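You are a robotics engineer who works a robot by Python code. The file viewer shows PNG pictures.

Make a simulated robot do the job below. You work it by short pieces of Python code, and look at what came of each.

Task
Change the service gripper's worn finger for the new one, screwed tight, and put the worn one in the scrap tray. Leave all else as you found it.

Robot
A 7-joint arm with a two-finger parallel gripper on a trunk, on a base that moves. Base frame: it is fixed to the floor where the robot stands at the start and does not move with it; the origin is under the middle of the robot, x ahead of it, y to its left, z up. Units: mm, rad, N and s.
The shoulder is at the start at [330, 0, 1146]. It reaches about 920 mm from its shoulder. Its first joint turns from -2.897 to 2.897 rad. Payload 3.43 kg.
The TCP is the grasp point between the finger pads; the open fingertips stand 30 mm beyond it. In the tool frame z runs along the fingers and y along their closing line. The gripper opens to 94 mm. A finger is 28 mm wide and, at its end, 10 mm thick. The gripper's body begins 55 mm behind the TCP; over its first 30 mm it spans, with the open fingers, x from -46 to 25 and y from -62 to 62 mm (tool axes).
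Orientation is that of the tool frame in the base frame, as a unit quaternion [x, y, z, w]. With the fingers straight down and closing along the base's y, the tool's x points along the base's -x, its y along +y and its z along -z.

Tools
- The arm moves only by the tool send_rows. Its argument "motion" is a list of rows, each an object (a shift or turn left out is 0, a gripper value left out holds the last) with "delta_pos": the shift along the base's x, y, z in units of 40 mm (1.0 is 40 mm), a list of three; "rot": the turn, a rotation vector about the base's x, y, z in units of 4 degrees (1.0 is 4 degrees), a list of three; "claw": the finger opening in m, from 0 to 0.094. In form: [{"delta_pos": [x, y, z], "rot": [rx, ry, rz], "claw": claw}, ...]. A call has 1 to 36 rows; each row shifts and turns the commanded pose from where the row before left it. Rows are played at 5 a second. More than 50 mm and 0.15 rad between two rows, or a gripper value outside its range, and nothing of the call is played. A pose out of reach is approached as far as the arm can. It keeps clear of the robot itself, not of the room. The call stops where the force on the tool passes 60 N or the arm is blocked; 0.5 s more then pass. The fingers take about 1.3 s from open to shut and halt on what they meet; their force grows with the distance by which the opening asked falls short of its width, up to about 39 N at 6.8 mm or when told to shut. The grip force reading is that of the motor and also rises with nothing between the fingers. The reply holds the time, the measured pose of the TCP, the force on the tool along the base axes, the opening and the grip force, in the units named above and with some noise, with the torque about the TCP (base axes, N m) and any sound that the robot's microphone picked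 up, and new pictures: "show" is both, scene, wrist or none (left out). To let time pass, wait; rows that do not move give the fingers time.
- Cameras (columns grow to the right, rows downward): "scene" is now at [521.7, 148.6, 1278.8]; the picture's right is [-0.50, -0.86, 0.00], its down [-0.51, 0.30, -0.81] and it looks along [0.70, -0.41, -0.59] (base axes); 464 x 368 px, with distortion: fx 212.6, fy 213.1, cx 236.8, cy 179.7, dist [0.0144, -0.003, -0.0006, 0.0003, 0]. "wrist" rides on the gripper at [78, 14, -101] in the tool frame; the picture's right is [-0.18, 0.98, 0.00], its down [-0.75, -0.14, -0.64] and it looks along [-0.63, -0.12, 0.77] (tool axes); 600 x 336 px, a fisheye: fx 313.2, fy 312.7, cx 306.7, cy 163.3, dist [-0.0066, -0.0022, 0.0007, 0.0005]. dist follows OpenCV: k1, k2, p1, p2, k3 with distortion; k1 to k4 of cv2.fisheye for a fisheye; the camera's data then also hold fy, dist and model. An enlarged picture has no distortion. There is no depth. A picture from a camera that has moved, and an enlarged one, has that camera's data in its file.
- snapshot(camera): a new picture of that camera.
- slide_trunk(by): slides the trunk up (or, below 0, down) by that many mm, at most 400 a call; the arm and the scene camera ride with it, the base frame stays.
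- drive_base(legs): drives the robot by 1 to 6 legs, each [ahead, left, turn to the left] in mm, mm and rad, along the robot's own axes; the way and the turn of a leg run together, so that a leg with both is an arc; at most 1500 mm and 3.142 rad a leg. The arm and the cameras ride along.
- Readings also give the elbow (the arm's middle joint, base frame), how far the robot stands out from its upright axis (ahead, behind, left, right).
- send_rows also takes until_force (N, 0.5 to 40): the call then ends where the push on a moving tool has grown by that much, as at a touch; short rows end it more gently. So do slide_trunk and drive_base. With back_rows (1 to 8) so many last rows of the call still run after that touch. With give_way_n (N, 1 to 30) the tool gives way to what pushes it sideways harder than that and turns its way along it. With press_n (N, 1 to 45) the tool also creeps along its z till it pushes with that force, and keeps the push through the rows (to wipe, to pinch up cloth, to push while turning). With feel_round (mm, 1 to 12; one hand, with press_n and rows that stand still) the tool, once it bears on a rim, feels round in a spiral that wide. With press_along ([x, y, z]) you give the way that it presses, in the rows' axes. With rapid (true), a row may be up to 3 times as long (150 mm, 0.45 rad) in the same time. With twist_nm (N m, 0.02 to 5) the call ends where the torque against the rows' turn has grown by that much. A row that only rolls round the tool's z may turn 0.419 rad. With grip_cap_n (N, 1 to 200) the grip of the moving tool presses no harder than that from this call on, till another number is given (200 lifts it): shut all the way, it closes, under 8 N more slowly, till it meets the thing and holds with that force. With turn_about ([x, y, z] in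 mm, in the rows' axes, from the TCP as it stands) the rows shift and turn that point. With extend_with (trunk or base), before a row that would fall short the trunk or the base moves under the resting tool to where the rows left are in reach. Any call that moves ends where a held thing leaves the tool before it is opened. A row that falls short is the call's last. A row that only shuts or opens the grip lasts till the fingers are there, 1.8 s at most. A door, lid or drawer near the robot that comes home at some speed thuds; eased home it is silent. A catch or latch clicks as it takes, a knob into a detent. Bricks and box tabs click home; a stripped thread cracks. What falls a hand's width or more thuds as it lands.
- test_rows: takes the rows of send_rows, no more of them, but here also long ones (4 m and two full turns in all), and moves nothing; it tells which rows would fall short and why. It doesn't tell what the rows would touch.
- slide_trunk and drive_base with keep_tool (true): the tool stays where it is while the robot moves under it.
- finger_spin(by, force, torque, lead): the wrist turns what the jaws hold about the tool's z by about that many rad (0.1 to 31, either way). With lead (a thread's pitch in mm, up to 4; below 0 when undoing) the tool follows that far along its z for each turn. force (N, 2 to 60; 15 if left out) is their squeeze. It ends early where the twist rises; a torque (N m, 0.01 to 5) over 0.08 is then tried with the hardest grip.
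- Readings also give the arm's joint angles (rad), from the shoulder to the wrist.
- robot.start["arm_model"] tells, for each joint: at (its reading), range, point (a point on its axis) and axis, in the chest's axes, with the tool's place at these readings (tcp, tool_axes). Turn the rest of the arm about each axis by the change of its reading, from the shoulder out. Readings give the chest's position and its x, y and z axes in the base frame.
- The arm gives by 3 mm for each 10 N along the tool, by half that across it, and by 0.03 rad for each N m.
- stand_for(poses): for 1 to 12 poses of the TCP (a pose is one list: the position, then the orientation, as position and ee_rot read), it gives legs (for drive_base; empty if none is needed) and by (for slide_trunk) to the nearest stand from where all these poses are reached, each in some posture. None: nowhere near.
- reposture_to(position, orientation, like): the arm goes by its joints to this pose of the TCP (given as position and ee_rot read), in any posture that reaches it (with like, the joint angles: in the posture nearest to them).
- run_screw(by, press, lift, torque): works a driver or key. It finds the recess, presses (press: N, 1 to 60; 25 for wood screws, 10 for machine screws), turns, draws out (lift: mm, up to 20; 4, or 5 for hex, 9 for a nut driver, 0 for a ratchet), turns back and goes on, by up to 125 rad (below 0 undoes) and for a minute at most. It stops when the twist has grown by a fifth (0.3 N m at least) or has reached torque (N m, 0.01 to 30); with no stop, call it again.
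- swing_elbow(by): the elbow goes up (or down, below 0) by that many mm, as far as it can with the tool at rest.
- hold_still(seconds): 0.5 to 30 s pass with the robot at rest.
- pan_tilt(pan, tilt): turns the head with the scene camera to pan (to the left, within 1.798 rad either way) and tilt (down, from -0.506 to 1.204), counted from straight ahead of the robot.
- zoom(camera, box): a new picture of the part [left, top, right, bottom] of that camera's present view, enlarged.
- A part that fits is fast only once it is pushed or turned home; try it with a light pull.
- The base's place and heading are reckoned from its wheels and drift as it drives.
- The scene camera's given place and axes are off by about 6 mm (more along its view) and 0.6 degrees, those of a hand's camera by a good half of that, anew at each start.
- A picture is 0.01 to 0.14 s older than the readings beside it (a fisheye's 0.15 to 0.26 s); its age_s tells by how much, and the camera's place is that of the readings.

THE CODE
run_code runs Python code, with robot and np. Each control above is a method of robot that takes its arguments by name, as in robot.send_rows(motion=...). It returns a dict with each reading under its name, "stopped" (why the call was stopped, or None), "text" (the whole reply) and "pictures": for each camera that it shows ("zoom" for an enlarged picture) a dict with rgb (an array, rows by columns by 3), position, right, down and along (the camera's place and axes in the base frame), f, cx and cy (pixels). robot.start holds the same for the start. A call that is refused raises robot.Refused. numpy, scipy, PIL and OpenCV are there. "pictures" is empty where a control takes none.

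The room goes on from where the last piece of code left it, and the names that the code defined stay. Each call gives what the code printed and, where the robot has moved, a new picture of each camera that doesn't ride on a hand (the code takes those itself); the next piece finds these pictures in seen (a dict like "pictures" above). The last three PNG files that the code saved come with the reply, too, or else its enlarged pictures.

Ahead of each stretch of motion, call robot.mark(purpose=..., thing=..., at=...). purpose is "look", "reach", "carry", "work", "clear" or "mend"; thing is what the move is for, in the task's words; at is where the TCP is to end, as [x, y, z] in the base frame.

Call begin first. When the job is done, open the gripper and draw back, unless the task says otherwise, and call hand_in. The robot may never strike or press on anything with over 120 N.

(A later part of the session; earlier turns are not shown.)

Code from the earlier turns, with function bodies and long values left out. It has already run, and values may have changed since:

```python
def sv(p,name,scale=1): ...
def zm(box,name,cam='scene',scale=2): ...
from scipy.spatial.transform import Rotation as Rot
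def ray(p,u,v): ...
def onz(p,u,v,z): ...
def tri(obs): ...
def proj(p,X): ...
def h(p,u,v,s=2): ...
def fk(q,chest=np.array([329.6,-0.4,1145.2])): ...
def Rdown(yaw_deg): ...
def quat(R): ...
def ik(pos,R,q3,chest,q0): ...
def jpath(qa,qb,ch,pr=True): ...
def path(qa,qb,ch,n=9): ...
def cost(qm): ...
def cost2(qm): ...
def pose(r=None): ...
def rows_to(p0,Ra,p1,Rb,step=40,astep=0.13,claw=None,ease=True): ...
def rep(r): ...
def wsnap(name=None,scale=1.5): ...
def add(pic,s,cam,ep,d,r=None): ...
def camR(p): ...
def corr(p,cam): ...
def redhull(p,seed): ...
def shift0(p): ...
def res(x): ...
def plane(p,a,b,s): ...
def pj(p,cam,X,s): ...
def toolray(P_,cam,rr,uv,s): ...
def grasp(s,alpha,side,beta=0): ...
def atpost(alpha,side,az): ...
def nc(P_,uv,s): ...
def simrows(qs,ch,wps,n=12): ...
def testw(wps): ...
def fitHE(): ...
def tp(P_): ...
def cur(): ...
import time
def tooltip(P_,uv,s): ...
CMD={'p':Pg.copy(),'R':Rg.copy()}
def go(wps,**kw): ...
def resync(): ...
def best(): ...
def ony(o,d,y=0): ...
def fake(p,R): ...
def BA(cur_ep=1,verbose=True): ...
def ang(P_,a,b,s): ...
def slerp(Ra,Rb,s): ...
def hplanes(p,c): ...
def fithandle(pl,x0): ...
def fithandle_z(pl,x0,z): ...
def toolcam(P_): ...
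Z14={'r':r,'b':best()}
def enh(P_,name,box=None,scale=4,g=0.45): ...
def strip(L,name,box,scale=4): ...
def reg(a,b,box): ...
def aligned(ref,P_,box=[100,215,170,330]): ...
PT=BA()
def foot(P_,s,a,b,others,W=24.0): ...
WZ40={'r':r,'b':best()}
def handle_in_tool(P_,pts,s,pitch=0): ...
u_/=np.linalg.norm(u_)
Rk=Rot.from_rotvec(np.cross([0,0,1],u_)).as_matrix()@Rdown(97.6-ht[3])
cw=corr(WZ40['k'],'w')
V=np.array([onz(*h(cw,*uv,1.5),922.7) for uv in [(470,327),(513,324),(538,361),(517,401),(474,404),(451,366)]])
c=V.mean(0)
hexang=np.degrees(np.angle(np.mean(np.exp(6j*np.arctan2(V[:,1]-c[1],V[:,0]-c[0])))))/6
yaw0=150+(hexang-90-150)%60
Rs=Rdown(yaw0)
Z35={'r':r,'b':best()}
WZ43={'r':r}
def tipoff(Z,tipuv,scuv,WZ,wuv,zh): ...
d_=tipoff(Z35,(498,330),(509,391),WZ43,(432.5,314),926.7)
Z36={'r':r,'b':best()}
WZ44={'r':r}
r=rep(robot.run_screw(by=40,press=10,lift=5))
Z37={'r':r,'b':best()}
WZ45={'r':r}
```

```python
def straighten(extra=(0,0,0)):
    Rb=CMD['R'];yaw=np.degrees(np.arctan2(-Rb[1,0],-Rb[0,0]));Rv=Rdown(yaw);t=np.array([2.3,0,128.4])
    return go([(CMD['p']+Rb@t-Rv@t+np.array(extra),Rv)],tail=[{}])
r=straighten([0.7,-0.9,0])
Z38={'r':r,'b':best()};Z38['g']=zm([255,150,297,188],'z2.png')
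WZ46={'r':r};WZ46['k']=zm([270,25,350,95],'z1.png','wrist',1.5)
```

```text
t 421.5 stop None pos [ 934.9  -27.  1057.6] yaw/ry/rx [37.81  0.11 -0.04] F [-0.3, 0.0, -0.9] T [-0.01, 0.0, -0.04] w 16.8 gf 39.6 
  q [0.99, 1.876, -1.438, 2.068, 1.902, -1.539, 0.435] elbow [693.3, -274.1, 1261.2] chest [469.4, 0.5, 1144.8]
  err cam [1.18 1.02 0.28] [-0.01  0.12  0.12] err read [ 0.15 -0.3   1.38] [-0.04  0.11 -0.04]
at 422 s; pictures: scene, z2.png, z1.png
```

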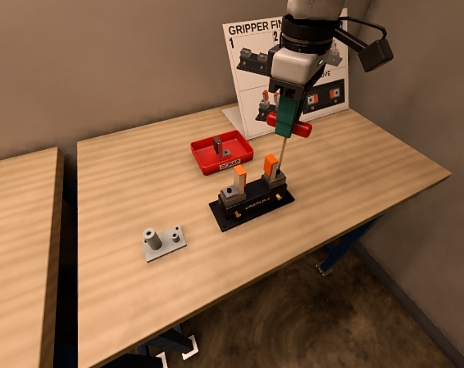

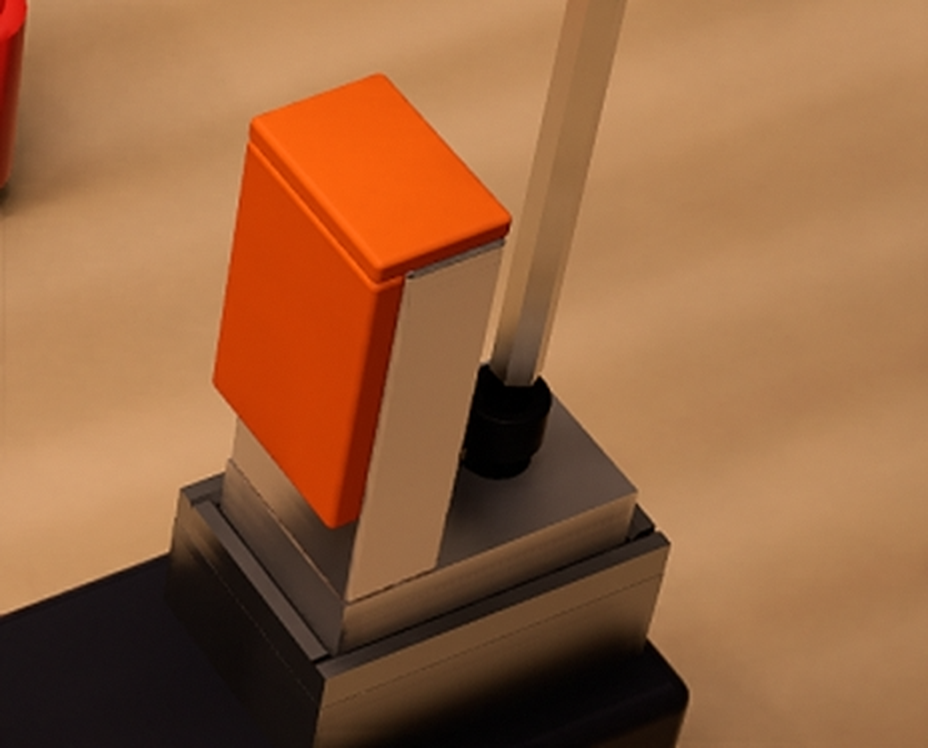

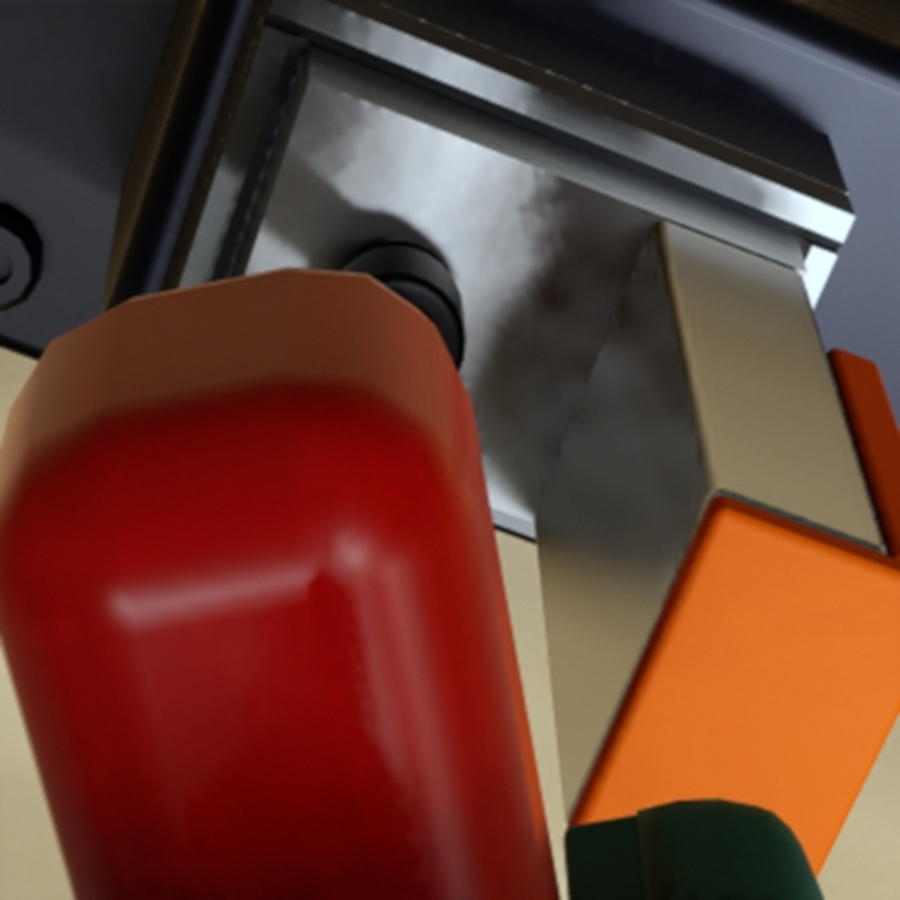

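```python
r=rep(robot.run_screw(by=30,press=10,lift=5));print(r['text'].split('head pan')[1]);resync();time.sleep(0.4)
Z39={'r':r,'b':best()};Z39['g']=zm([255,150,297,188],'z2.png')
strip([aligned(Z14['g'],Z['g']) for Z in [Z14,Z37,Z39]],'z0.png',[225,140,295,245])
WZ47={'r':r};WZ47['k']=zm([270,25,350,95],'z1.png','wrist',1.5)
```

```text
t 478.4 stop None pos [ 935.   -28.9 1055.6] yaw/ry/rx [24.13 -0.46  1.15] F [0.8, -0.3, 0.3] T [0.0, 0.01, 0.03] w 16.8 gf 38.9 
  q [1.004, 1.859, -1.431, 2.079, 1.892, -1.531, 0.672] elbow [692.6, -277.4, 1255.2] chest [469.3, 0.4, 1145.1]
, tilt: [-0.349, 0.85]
turned: 11.781
at 478 s; pictures: scene, z2.png, z0.png, z1.png
```

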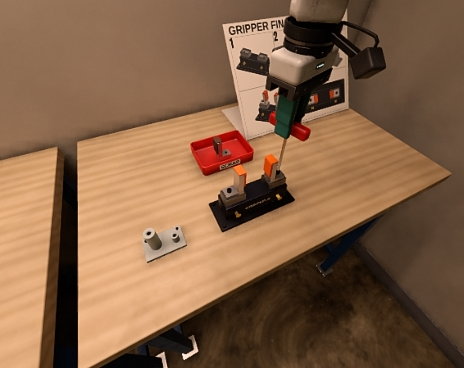

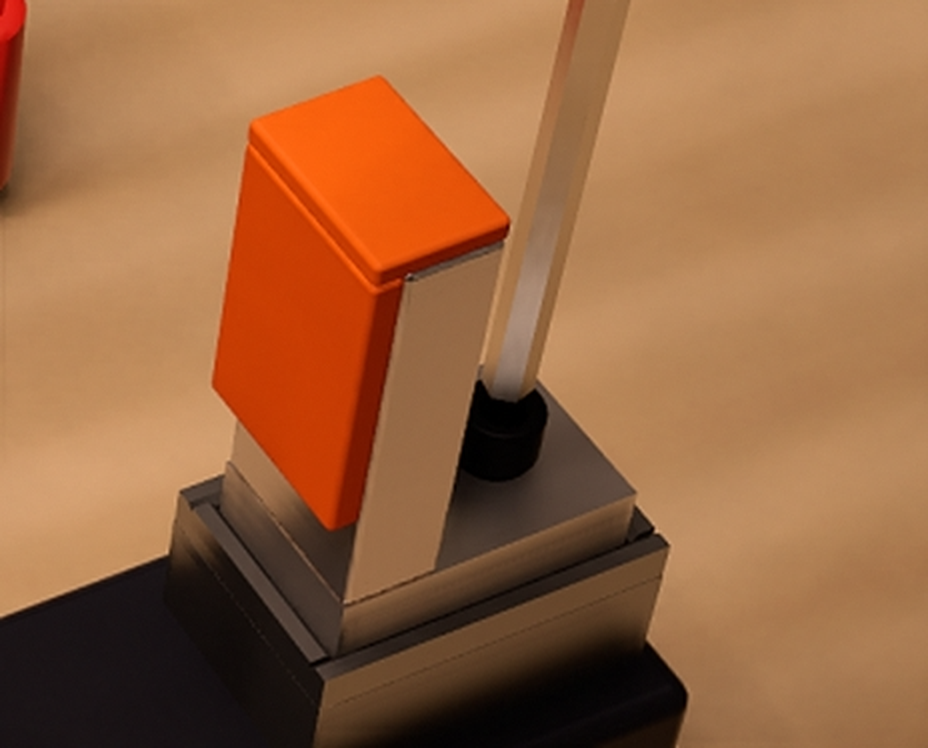

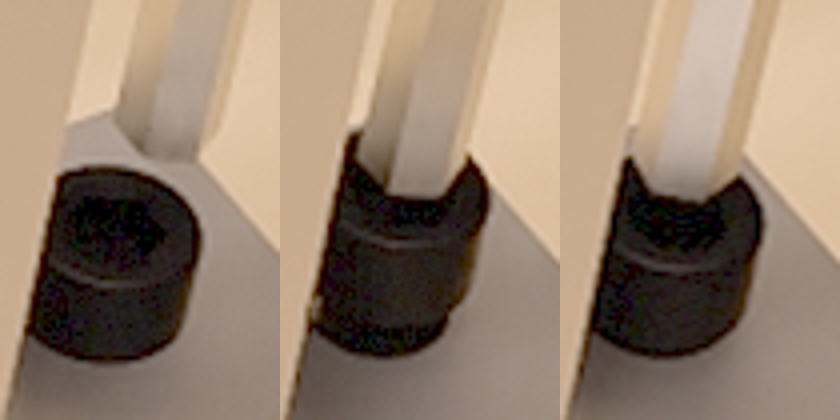

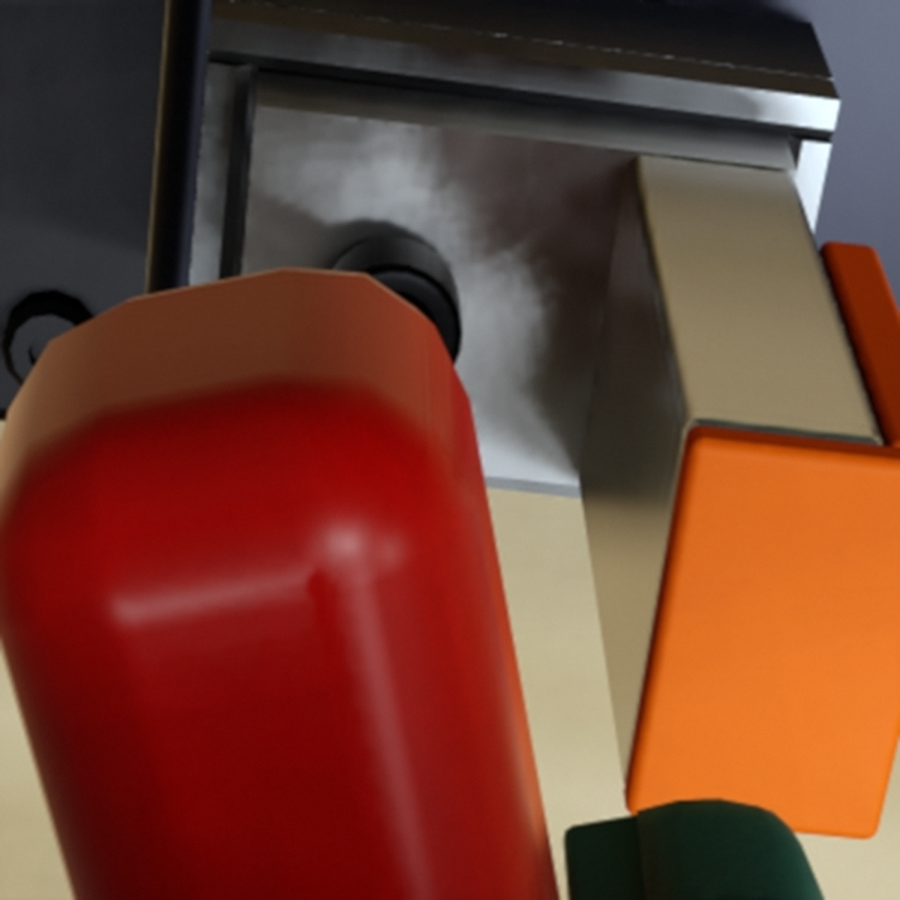

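```python
r=straighten([0.1,-0.5,0])
r=rep(robot.run_screw(by=16,press=10,lift=5,torque=0.9));print(r['text'].split('head pan')[1]);resync();time.sleep(0.4)
Z40={'r':r,'b':best()};Z40['g']=zm([255,150,297,188],'z2.png')
strip([aligned(Z14['g'],Z['g']) for Z in [Z14,Z39,Z40]],'z0.png',[225,140,295,245])
WZ48={'r':r};WZ48['k']=zm([270,25,350,95],'z1.png','wrist',1.5)
```

```text
t 479.0 stop None pos [ 935.7  -26.4 1053.7] yaw/ry/rx [24.24  0.11 -0.02] F [-0.5, 0.7, -0.7] T [-0.01, 0.04, 0.0] w 16.8 gf 39.1 
  q [0.986, 1.868, -1.44, 2.07, 1.894, -1.543, 0.677] elbow [696.7, -274.4, 1255.3] chest [469.4, 0.4, 1145.0]
  err cam [ 0.8   0.57 -1.2 ] [-0.14  0.04  0.01] err read [-0.23  0.29 -1.65] [-0.02  0.11  0.09]
t 532.6 stop None pos [ 934.4  -28.5 1053.6] yaw/ry/rx [-29.65  -0.78   0.27] F [0.5, 0.2, -0.8] T [-0.01, 0.04, -0.01] w 16.8 gf 38.8 
  q [1.004, 1.857, -1.433, 2.087, 1.874, -1.536, 1.623] elbow [693.2, -276.4, 1252.7] chest [471.1, 0.5, 1141.9]
, tilt: [-0.349, 0.85]
turned: 9.652
at 533 s; pictures: scene, z2.png, z0.png, z1.png
```

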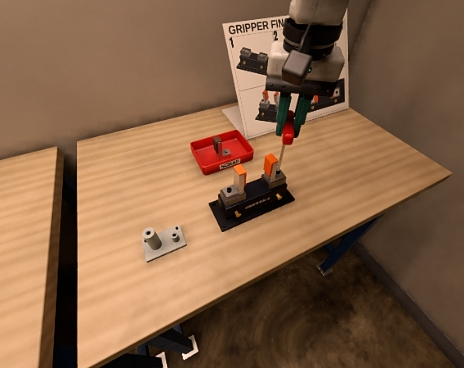

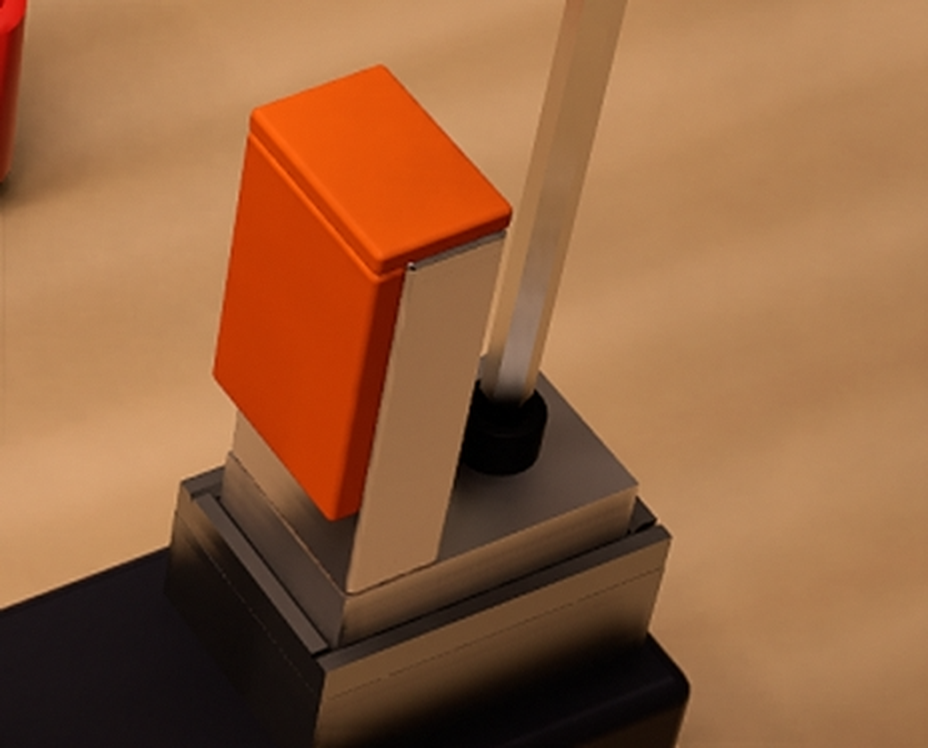

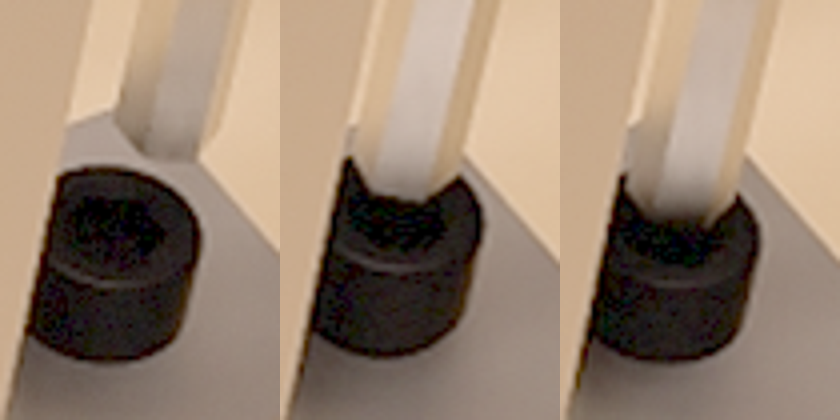

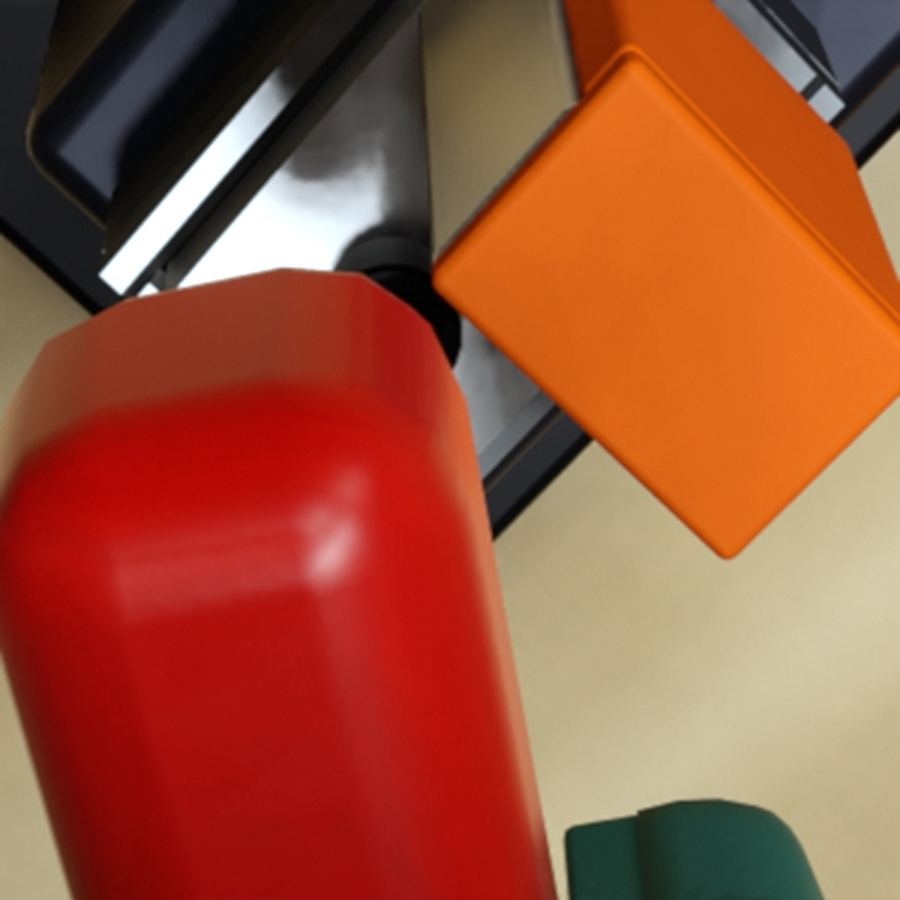

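```python
z0=CMD['p'][2]
r=go([(CMD['p']+[0,0,-9],None,dict(step=1.2,ease=False))],until_force=5)
print(z0-CMD['p'][2])
Z41={'r':r,'b':best()};Z41['g']=zm([255,150,297,188],'z2.png')
strip([aligned(Z14['g'],Z['g']) for Z in [Z14,Z40,Z41]],'z0.png',[225,140,295,245])
```

```text
t 534.7 stop stopped in row 8: the force on the tool changed by as much as was asked; the commanded pose now lies on the row's line, as far along as the tool got pos [ 933.5  -28.4 1046.8] yaw/ry/rx [-29.66  -0.64   0.19] F [-1.4, -0.6, -1.8] T [0.01, 0.05, 0.03] w 16.8 gf 38.9 
  q [1.002, 1.85, -1.44, 2.093, 1.866, -1.534, 1.627] elbow [689.0, -277.3, 1250.5] chest [471.1, 0.6, 1141.8]
  err cam [-0.2   1.8   2.36] [-0.11  0.1  -0.05] err read [-1.46  1.17  2.24] [-0.05  0.19  0.05]
6.69824175002168
at 535 s; pictures: scene, z2.png, z0.png
```

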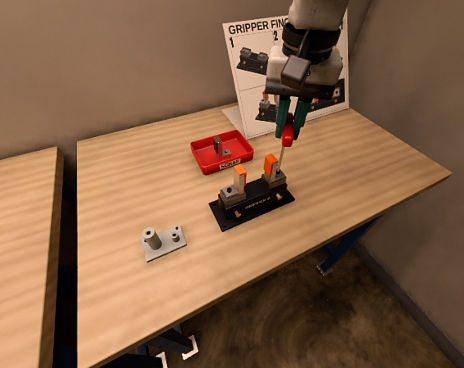

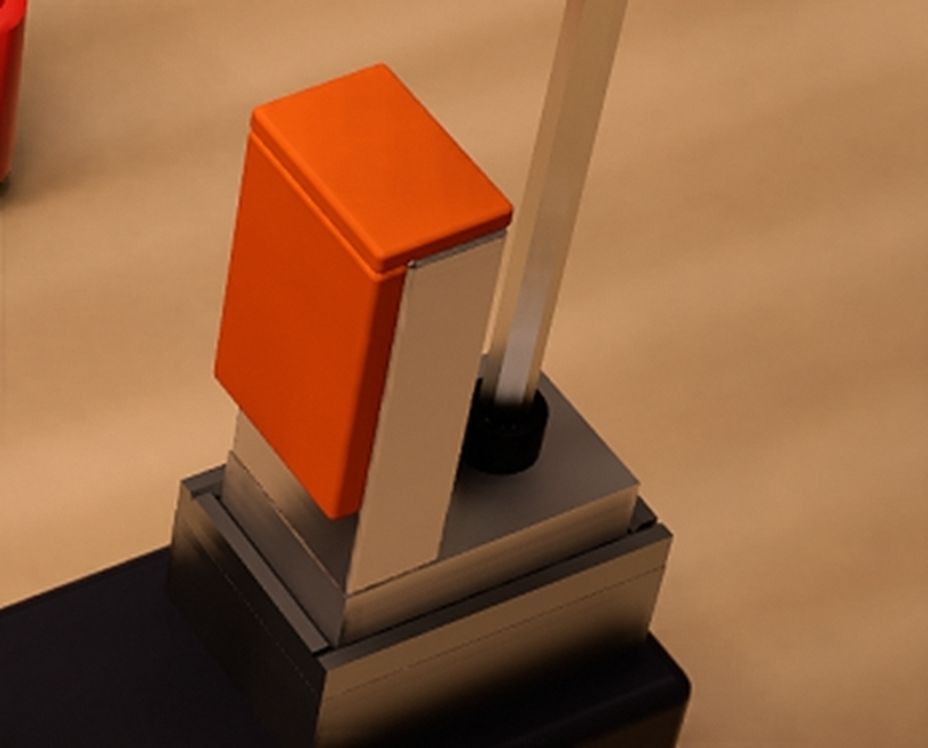

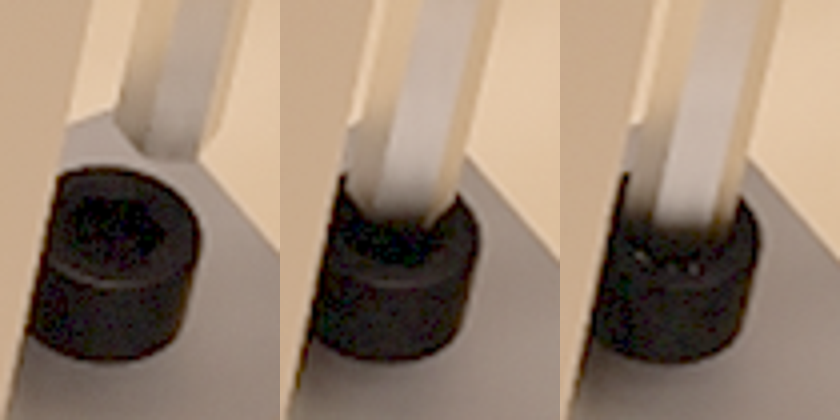

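```python
TT=np.array([2.3,-0.7,128.4])
def tighten(n,deg,tw,dz=0):
    rows=[{'rot':[0,0,-deg/4]} for i in range(n)]
    if dz: rows[0]['delta_pos']=[0,0,dz/40]
    r=rep(robot.send_rows(motion=rows,twist_nm=tw,turn_about=(CMD['R']@TT).tolist()));print(r['text'].split('head pan')[1]);resync();time.sleep(0.35);return r
r=tighten(36,2,0.6,-2)
WZ49={'r':r};WZ49['k']=zm([270,25,350,95],'z1.png','wrist',1.2)
```

```text
t 537.4 stop stopped in row 8: the torque grew by the amount asked; the commanded pose is now the measured one pos [ 933.7  -28.7 1046.7] yaw/ry/rx [-40.96  -0.55   0.16] F [-0.8, 0.4, 1.2] T [0.01, 0.01, 0.03] w 16.8 gf 38.9 
  q [1.002, 1.861, -1.449, 2.089, 1.873, -1.524, 1.817] elbow [695.3, -273.7, 1252.4] chest [471.0, 0.6, 1141.8]
, tilt: [-0.349, 0.85]
stopped in row 8: the torque grew by the amount asked; the commanded pose is now the measured one
at 537 s; pictures: scene, z1.png
```

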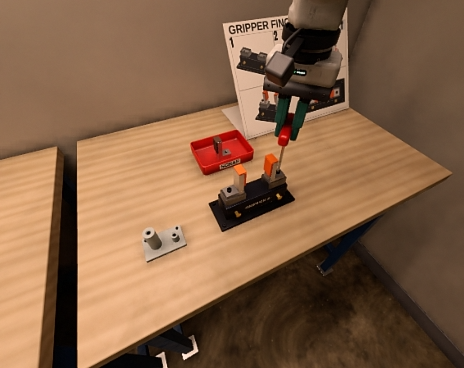

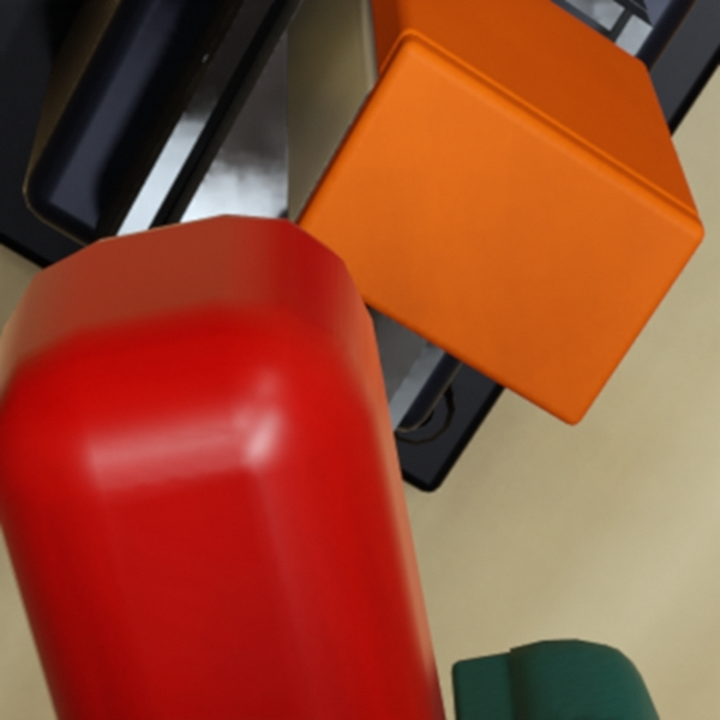

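```python
rows=[{'rot':[0,0,-0.25]} for i in range(10)]+[{},{}]
rows[0]['delta_pos']=[0,0,-1.5/40]
r=rep(robot.send_rows(motion=rows,twist_nm=1.1,turn_about=(CMD['R']@TT).tolist()));print(r['text'].split('head pan')[1]);resync();time.sleep(0.35)
WZ50={'r':r};WZ50['k']=zm([270,25,350,95],'z1.png','wrist',1.2)
```

```text
t 540.7 stop None pos [ 933.2  -28.8 1046.7] yaw/ry/rx [-49.8   -0.87  -0.03] F [1.9, -1.9, 3.9] T [0.02, 0.18, 0.69] w 16.9 gf 39.0 
  q [1.004, 1.873, -1.456, 2.093, 1.876, -1.511, 1.97] elbow [691.4, -274.3, 1257.2] chest [471.0, 0.5, 1141.9]
, tilt: [-0.349, 0.85]
at 541 s; pictures: scene, z1.png
```

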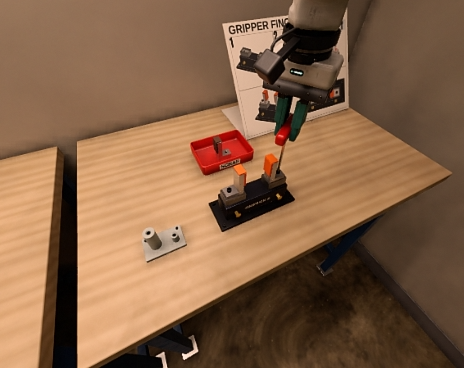

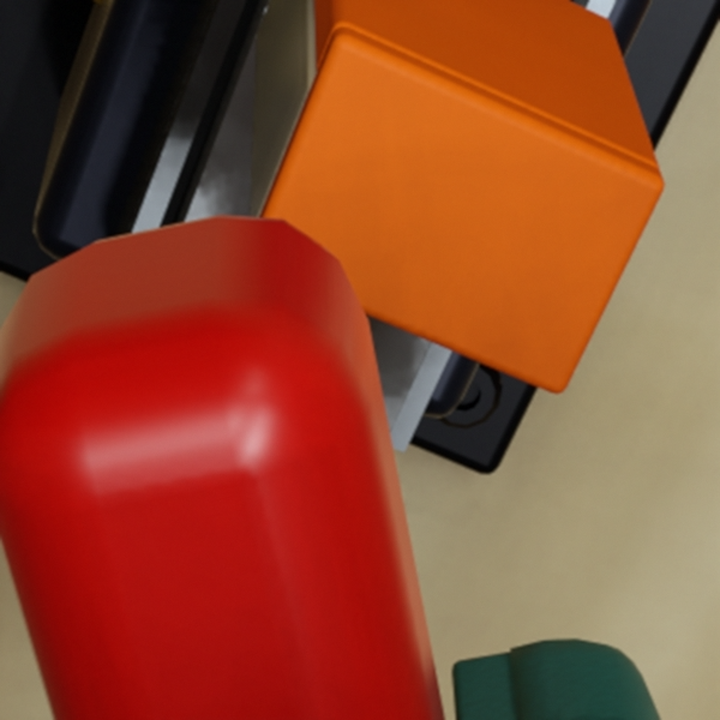

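```python
def pull(n,deg=1.5):
    rows=[{'rot':[0,0,-deg/4]} for i in range(n)]+[{}]
    r=rep(robot.send_rows(motion=rows,turn_about=(CMD['R']@TT).tolist()));print(r['text'].split('head pan')[1]);resync();return r
prev=0.69
for k in range(3):
    r=pull(10)
    tz=r['ft_torque'][2]
    if r['stopped'] or r['width']>17.6 or tz<prev-0.05 or tz>1.5 or 'heard' in r['text']: break
    prev=tz
time.sleep(0.35)
WZ51={'r':r};WZ51['k']=zm([270,25,350,95],'z1.png','wrist',1.2)
```

```text
t 543.1 stop None pos [ 933.2  -29.3 1046.8] yaw/ry/rx [-64.33  -0.86  -0.14] F [2.1, -1.9, 3.3] T [-0.13, 0.14, 0.85] w 16.9 gf 39.2 
  q [1.005, 1.906, -1.478, 2.091, 1.895, -1.478, 2.213] elbow [691.2, -275.4, 1269.8] chest [471.0, 0.5, 1141.6]
, tilt: [-0.349, 0.85]
t 545.4 stop None pos [ 933.2  -29.5 1046.9] yaw/ry/rx [-78.97  -0.35  -0.29] F [0.9, -0.5, 4.0] T [-0.15, 0.34, 1.01] w 17.2 gf 38.9 
  q [1.0, 1.876, -1.457, 2.087, 1.885, -1.517, 2.477] elbow [691.5, -274.2, 1259.9] chest [471.4, -0.1, 1142.2]
, tilt: [-0.349, 0.85]
t 547.6 stop None pos [ 932.6  -29.3 1047.2] yaw/ry/rx [-93.65  -0.22  -0.57] F [2.0, -2.3, 4.2] T [0.2, 0.14, 1.18] w 17.6 gf 39.5 
  q [1.0, 1.901, -1.473, 2.089, 1.895, -1.496, 2.73] elbow [691.9, -271.8, 1266.8] chest [471.3, -0.2, 1142.2]
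, tilt: [-0.349, 0.85]
at 548 s; pictures: scene, z1.png
```

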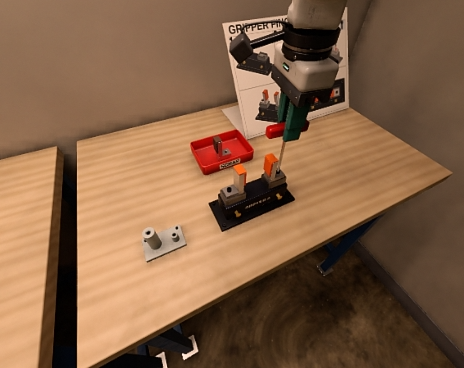

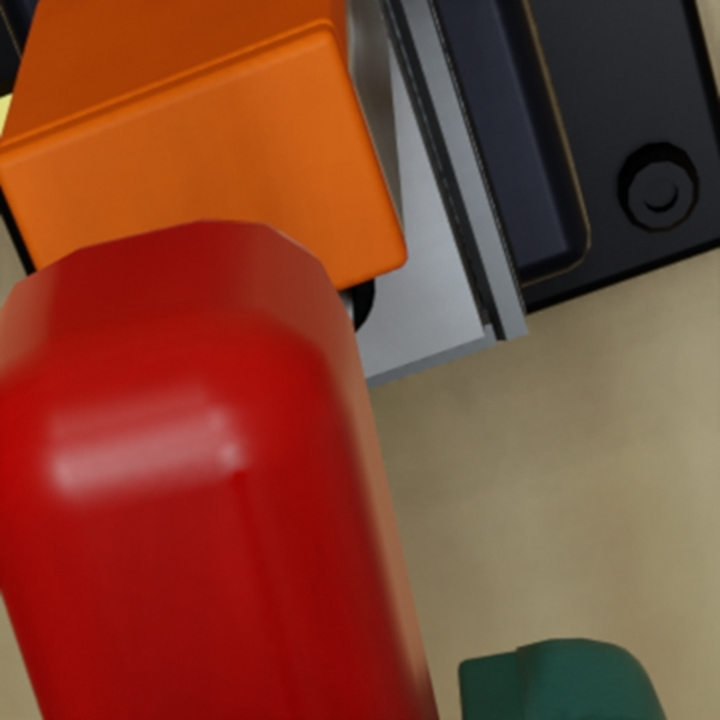

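```python
robot.mark(purpose='clear',thing="new finger's screw",at=(CMD['p']+[0,0,12]).tolist())
rows=[{'rot':[0,0,0.5],'delta_pos':[0.3/40,-0.3/40,0.3/40]} for i in range(3)]
r=rep(robot.send_rows(motion=rows,turn_about=(CMD['R']@TT).tolist()));resync()
r=go([(CMD['p']+[0,0,12],None,dict(step=3))],until_force=12)
Z42={'r':r,'b':best()};Z42['g']=zm([255,150,297,188],'z2.png')
strip([aligned(Z14['g'],Z['g']) for Z in [Z14,Z42]],'z0.png',[225,140,295,245],6)
WZ52={'r':r};WZ52['k']=zm([270,25,350,95],'z1.png','wrist',1.5)
```

```text
t 548.5 stop None pos [ 933.7  -28.9 1047.2] yaw/ry/rx [-90.24  -0.16  -0.16] F [-1.4, 0.1, 3.4] T [0.07, 0.18, 0.04] w 16.9 gf 39.2 
  q [1.0, 1.888, -1.466, 2.082, 1.894, -1.506, 2.667] elbow [691.2, -273.0, 1262.0] chest [471.4, -0.1, 1142.1]
t 549.8 stop stopped in row 4: the force on the tool changed by as much as was asked; the commanded pose now lies on the row's line, as far along as the tool got pos [ 933.5  -28.6 1047.3] yaw/ry/rx [-90.    -0.32  -0.32] F [-1.2, -0.3, -2.8] T [0.01, 0.05, 0.06] w 16.9 gf 39.1 
  q [1.0, 1.899, -1.473, 2.086, 1.895, -1.494, 2.662] elbow [689.2, -274.1, 1267.8] chest [471.5, -0.2, 1142.6]
  err cam [ -0.13   0.52 -12.36] [-0.05 -0.16  0.34] err read [ -1.19   1.09 -11.58] [-0.11 -0.15  0.28]
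at 550 s; pictures: scene, z2.png, z0.png, z1.png
```

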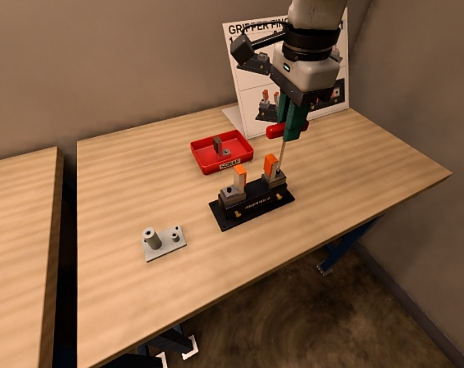

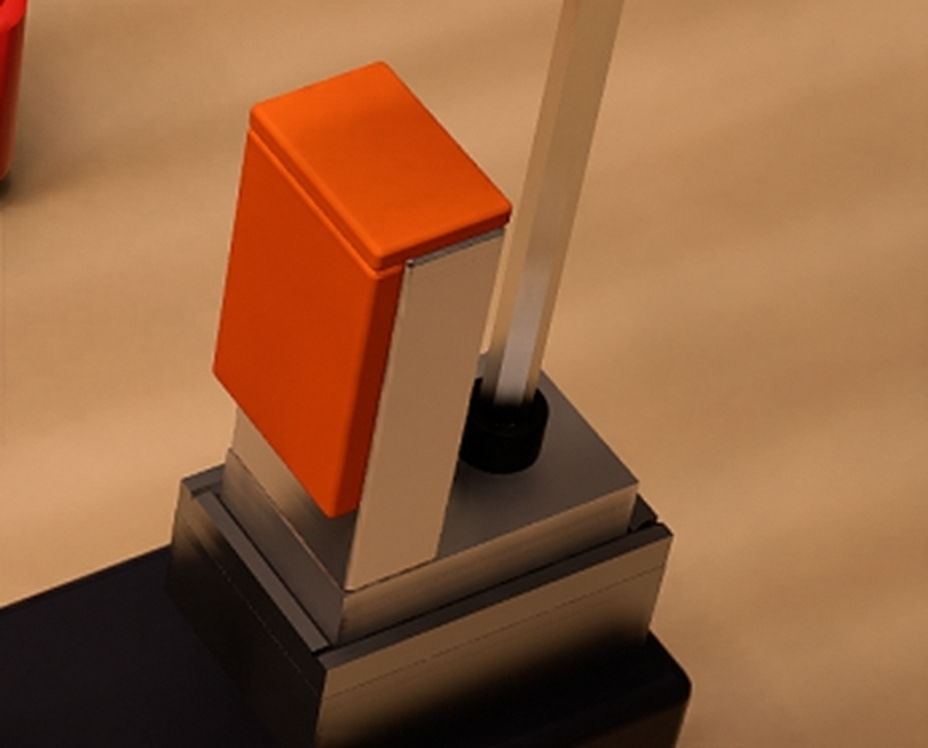

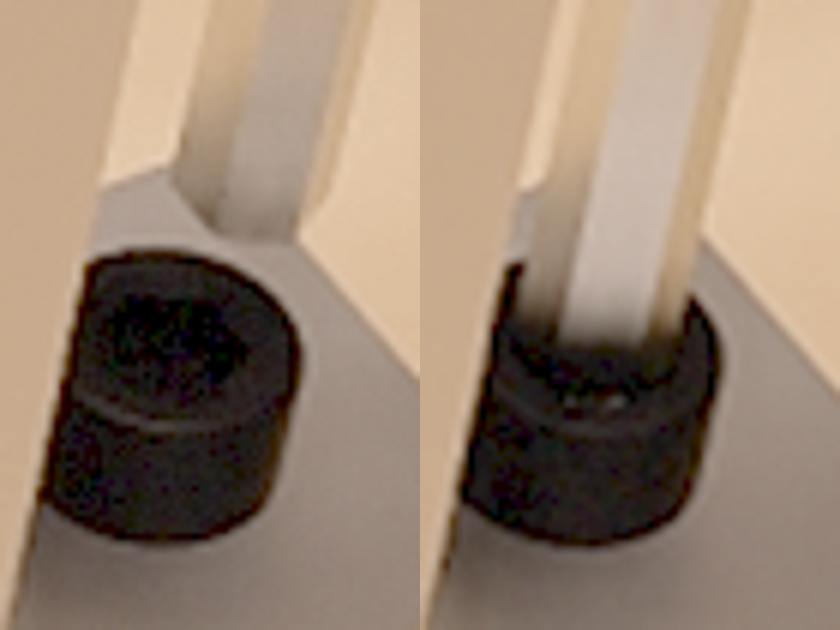

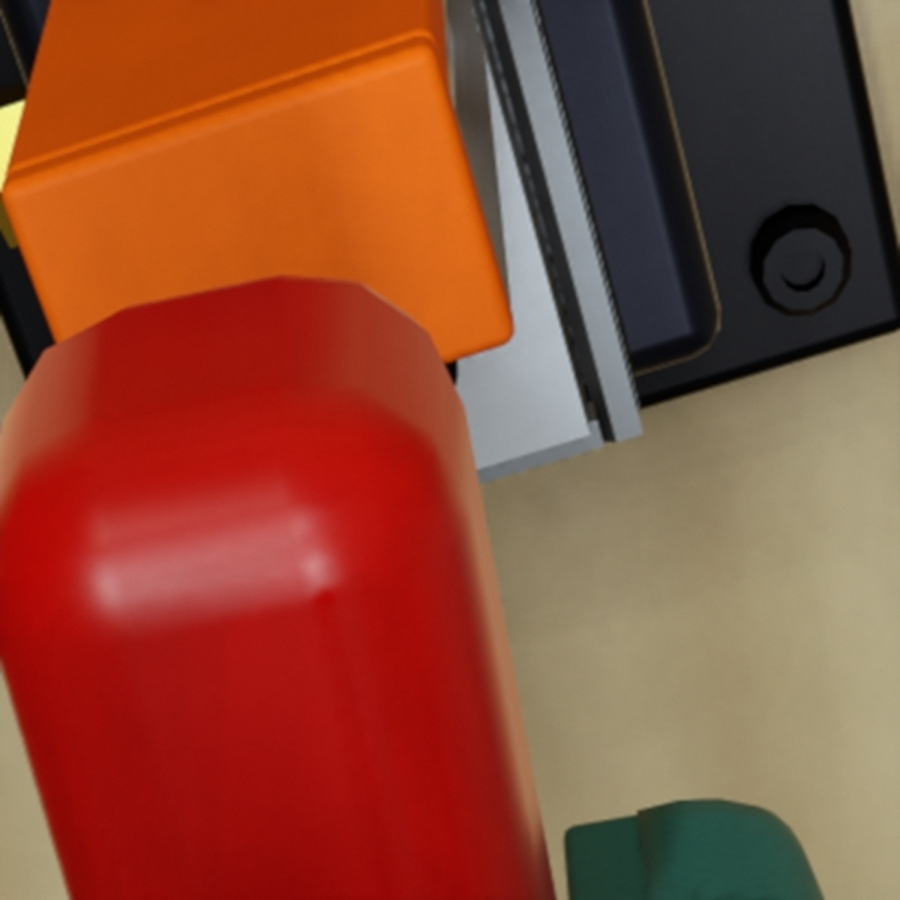

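```python
rows=[{'rot':[0,0,0.25],'delta_pos':[-0.2/40,0,0]} for i in range(3)]+[{}]
r=rep(robot.send_rows(motion=rows,twist_nm=0.3,turn_about=(CMD['R']@TT).tolist()));resync()
r=go([(CMD['p']+[0,0,12],None,dict(step=3))],until_force=12)
Z42={'r':r,'b':best()};Z42['g']=zm([255,150,297,188],'z2.png')
strip([aligned(Z14['g'],Z['g']) for Z in [Z14,Z42]],'z0.png',[225,140,295,245],6)
```

```text
t 550.7 stop None pos [ 932.6  -29.5 1047.7] yaw/ry/rx [-87.32  -0.4    0.25] F [-0.9, 2.8, -2.7] T [0.23, 0.14, 0.01] w 16.9 gf 38.9 
  q [1.007, 1.878, -1.457, 2.087, 1.888, -1.508, 2.615] elbow [688.3, -277.8, 1259.3] chest [471.5, -0.1, 1142.1]
t 552.1 stop None pos [ 932.5  -30.7 1061. ] yaw/ry/rx [-87.    -0.57  -0.23] F [0.1, -0.5, -0.4] T [-0.01, 0.03, 0.01] w 16.9 gf 39.3 
  q [1.005, 1.894, -1.435, 2.077, 1.906, -1.527, 2.606] elbow [689.7, -275.2, 1266.8] chest [471.4, -0.1, 1142.1]
  err cam [ 0.88 -1.54 -0.68] [-0.39 -0.24  0.5 ] err read [-0.89 -0.45  1.42] [-0.44 -0.17  0.32]
at 552 s; pictures: scene, z2.png, z0.png
```

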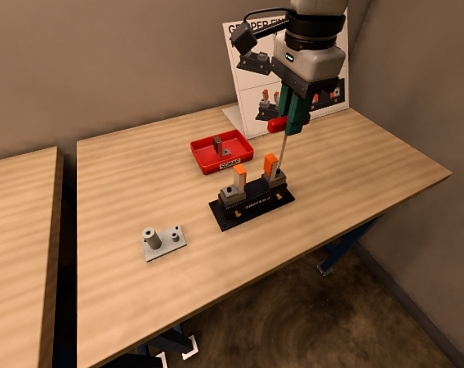

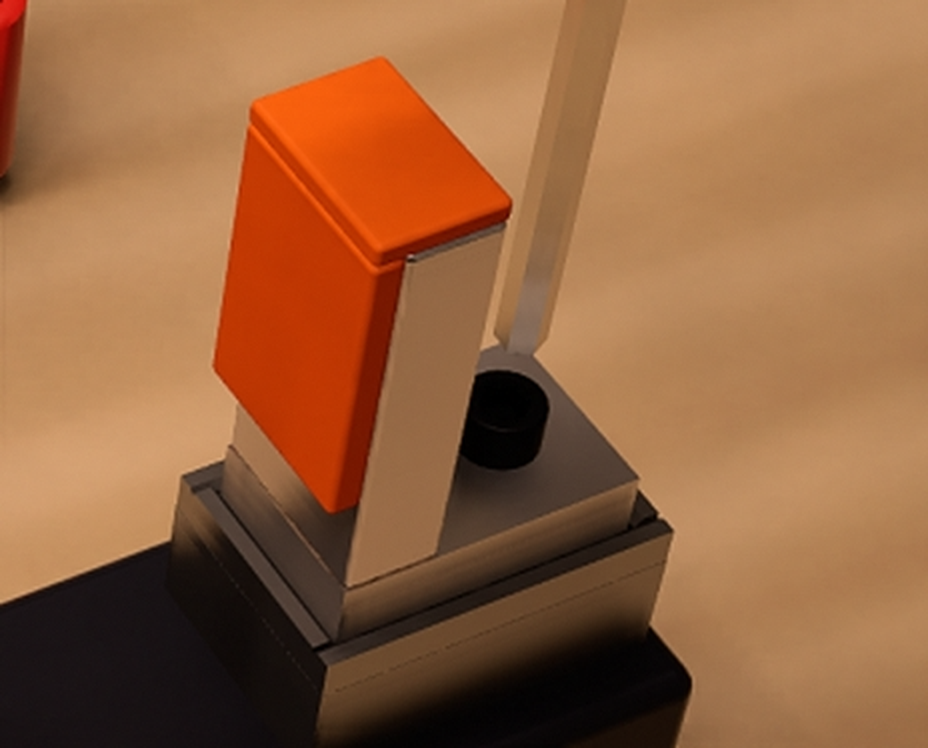

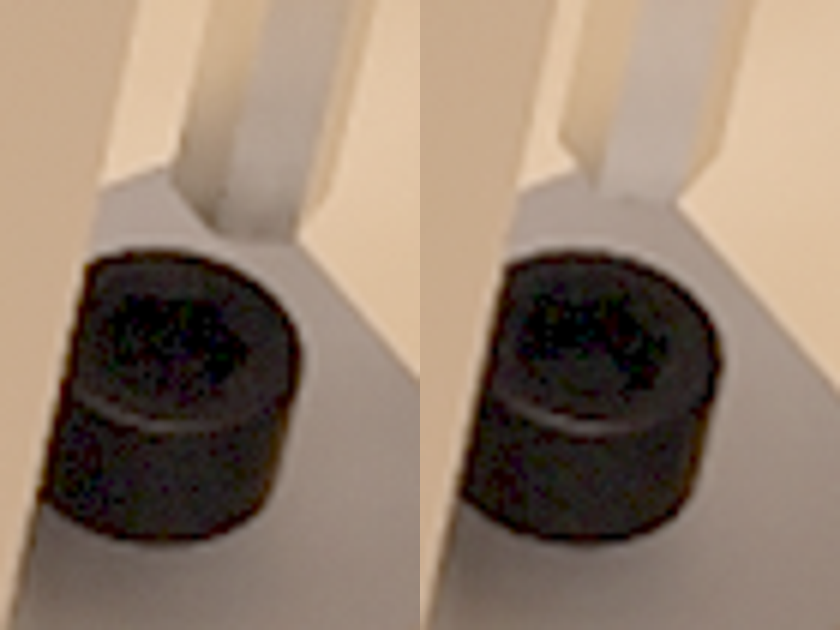

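```python
resync()
Rf=Rdown(186.5);Pf=np.array([892.2,253.9,1060.])-Rf@[2.3,-0.7,0]
robot.mark(purpose='carry',thing='hex key',at=[Pf[0],Pf[1],976])
p0=CMD['p'];K=np.array([p0,[p0[0],p0[1]-2,1108],[928,0,1121],[905,150,1121],[Pf[0],Pf[1],1095],Pf])
sK=np.r_[0,np.cumsum(np.linalg.norm(np.diff(K,axis=0),axis=1))];n=35
t=np.linspace(0,1,n+1);ss=(0.6*t+0.4*(3*t**2-2*t**3))*sK[-1]
PP=np.stack([np.interp(ss,sK,K[:,i]) for i in range(3)],1);RR=[CMD['R']]+[Rdown(-87.2+273.7*x) for x in t[1:]]
rows=[{'delta_pos':((PP[i+1]-PP[i])/40).tolist(),'rot':(Rot.from_matrix(RR[i+1]@RR[i].T).as_rotvec(degrees=True)/4).tolist()} for i in range(n)]+[{}]
tt_=robot.test_rows(motion=rows)['text'];print(tt_)
if 'every row' in tt_:
    r=rep(robot.send_rows(motion=rows));time.sleep(0.4);resync();print(CMD['p']-Pf)
    WZ53={'r':r,'b':best()};WZ53['k']=zm([250,0,350,95],'z1.png','wrist',1.5)
    Z43={'r':r,'b':best()};Z43['st']=zm([115,185,195,265],'z2.png')
```

```text
every row is in reach
t 559.5 stop None pos [ 889.4  254.1 1059.8] yaw/ry/rx [-173.69    0.12    0.11] F [0.0, -1.2, 0.5] T [0.03, 0.01, 0.01] w 16.9 gf 38.5 
  q [0.319, 1.71, -1.328, 1.974, 1.801, -1.735, -1.559] elbow [827.9, -80.1, 1203.3] chest [470.2, 1.2, 1141.4]
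[ 0.62 -0.08 -0.43]
at 560 s; pictures: scene, z1.png, z2.png
```

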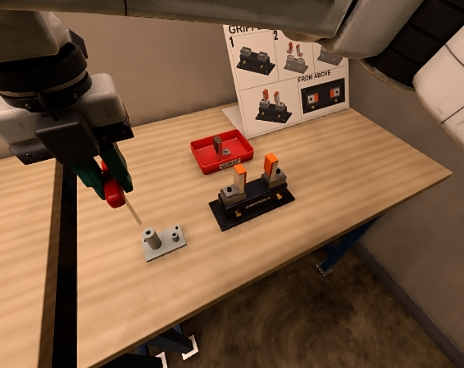

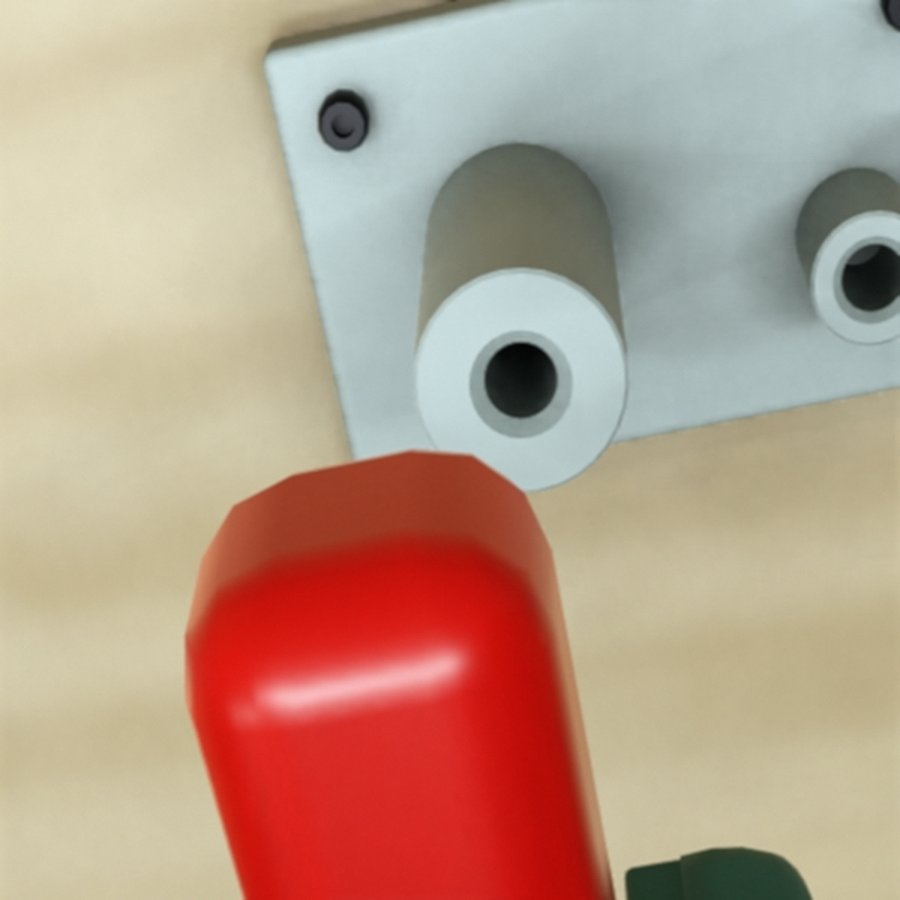

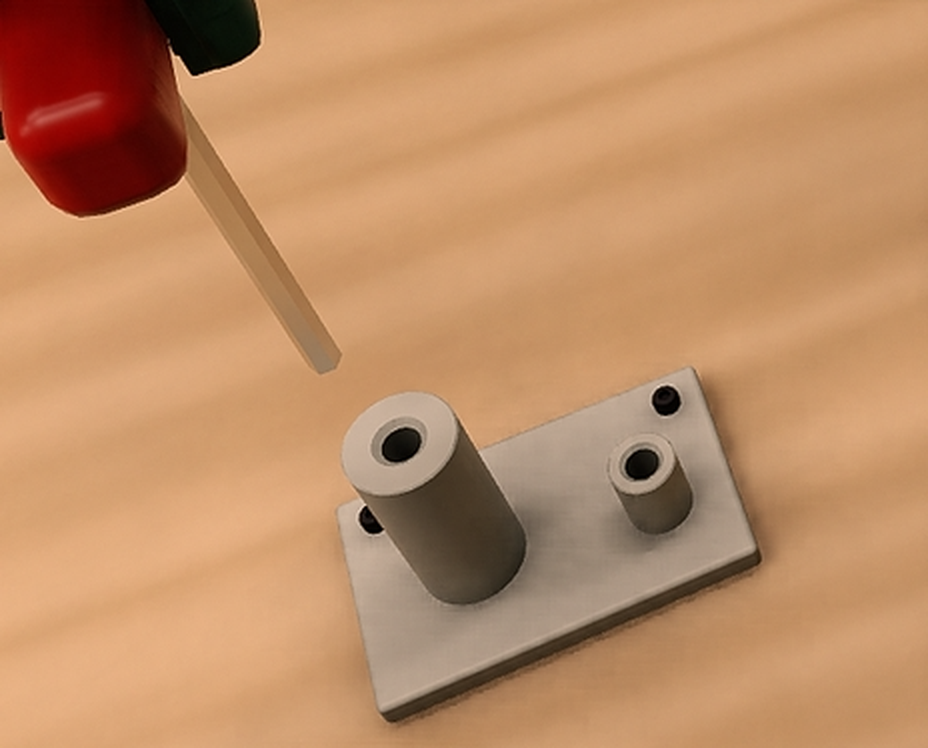

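```python
pb,Rb=WZ53['b'];tc=toolcam(WZ53['k']);st=onz(*h(tc,521,383,1.5),pb[2]-PT['post'][2])
tipt=onz(*h(toolcam(WZ48['k']),391,338,1.5),131);print(st,tipt)
dw=Rb@np.r_[(st-tipt)[:2],0]
cs=corr(Z43['st'],'s');ds=onz(*h(cs,399,442),PT['post'][2])-onz(*h(cs,326,359),pb[2]-128.0);print(dw,ds)
assert np.linalg.norm(dw[:2]-ds[:2])<3
d_=(dw+ds)/2;p0=CMD['p']+[d_[0],d_[1],0]
r=go([([p0[0],p0[1],1036],None,dict(step=12))])
r=go([([p0[0],p0[1],975.8],None,dict(step=5,ease=False))],until_force=5,tail=[{},{}])
Z44={'r':r};Z44['st']=zm([95,175,195,265],'z2.png')
wsnap('z1.png')
```

```text
[  3.25   1.76 161.43] [  2.55  -1.08 131.  ]
[ 1.02 -2.74 -0.01] [ -0.33  -2.9  -33.43]
t 560.4 stop None pos [ 889.9  250.9 1036.9] yaw/ry/rx [-173.81    0.23   -0.01] F [0.4, -0.5, -0.2] T [0.01, 0.03, -0.02] w 16.9 gf 39.0 
  q [0.332, 1.674, -1.361, 2.0, 1.756, -1.714, -1.553] elbow [830.4, -85.4, 1186.7] chest [470.2, 1.2, 1141.4]
  err cam [ 0.41 -0.06  0.23] [-0.06  0.03 -0.14] err read [-1.06  0.86  0.9 ] [-0.07  0.06 -0.18]
t 563.6 stop None pos [890.2 252.2 976.2] yaw/ry/rx [-173.81    0.23   -0.01] F [-0.9, 0.8, -0.4] T [0.01, -0.02, 0.0] w 16.9 gf 39.2 
  q [0.339, 1.59, -1.471, 2.033, 1.637, -1.649, -1.548] elbow [831.2, -84.6, 1152.6] chest [470.2, 1.2, 1141.5]
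mean force: [-0.2, -0.13, -0.92]
  err cam [-0.31  1.43  0.05] [ 0.05  0.04 -0.14] err read [-0.76  2.16  0.4 ] [-0.07  0.06 -0.18]
at 564 s; pictures: scene, z2.png, z1.png
```

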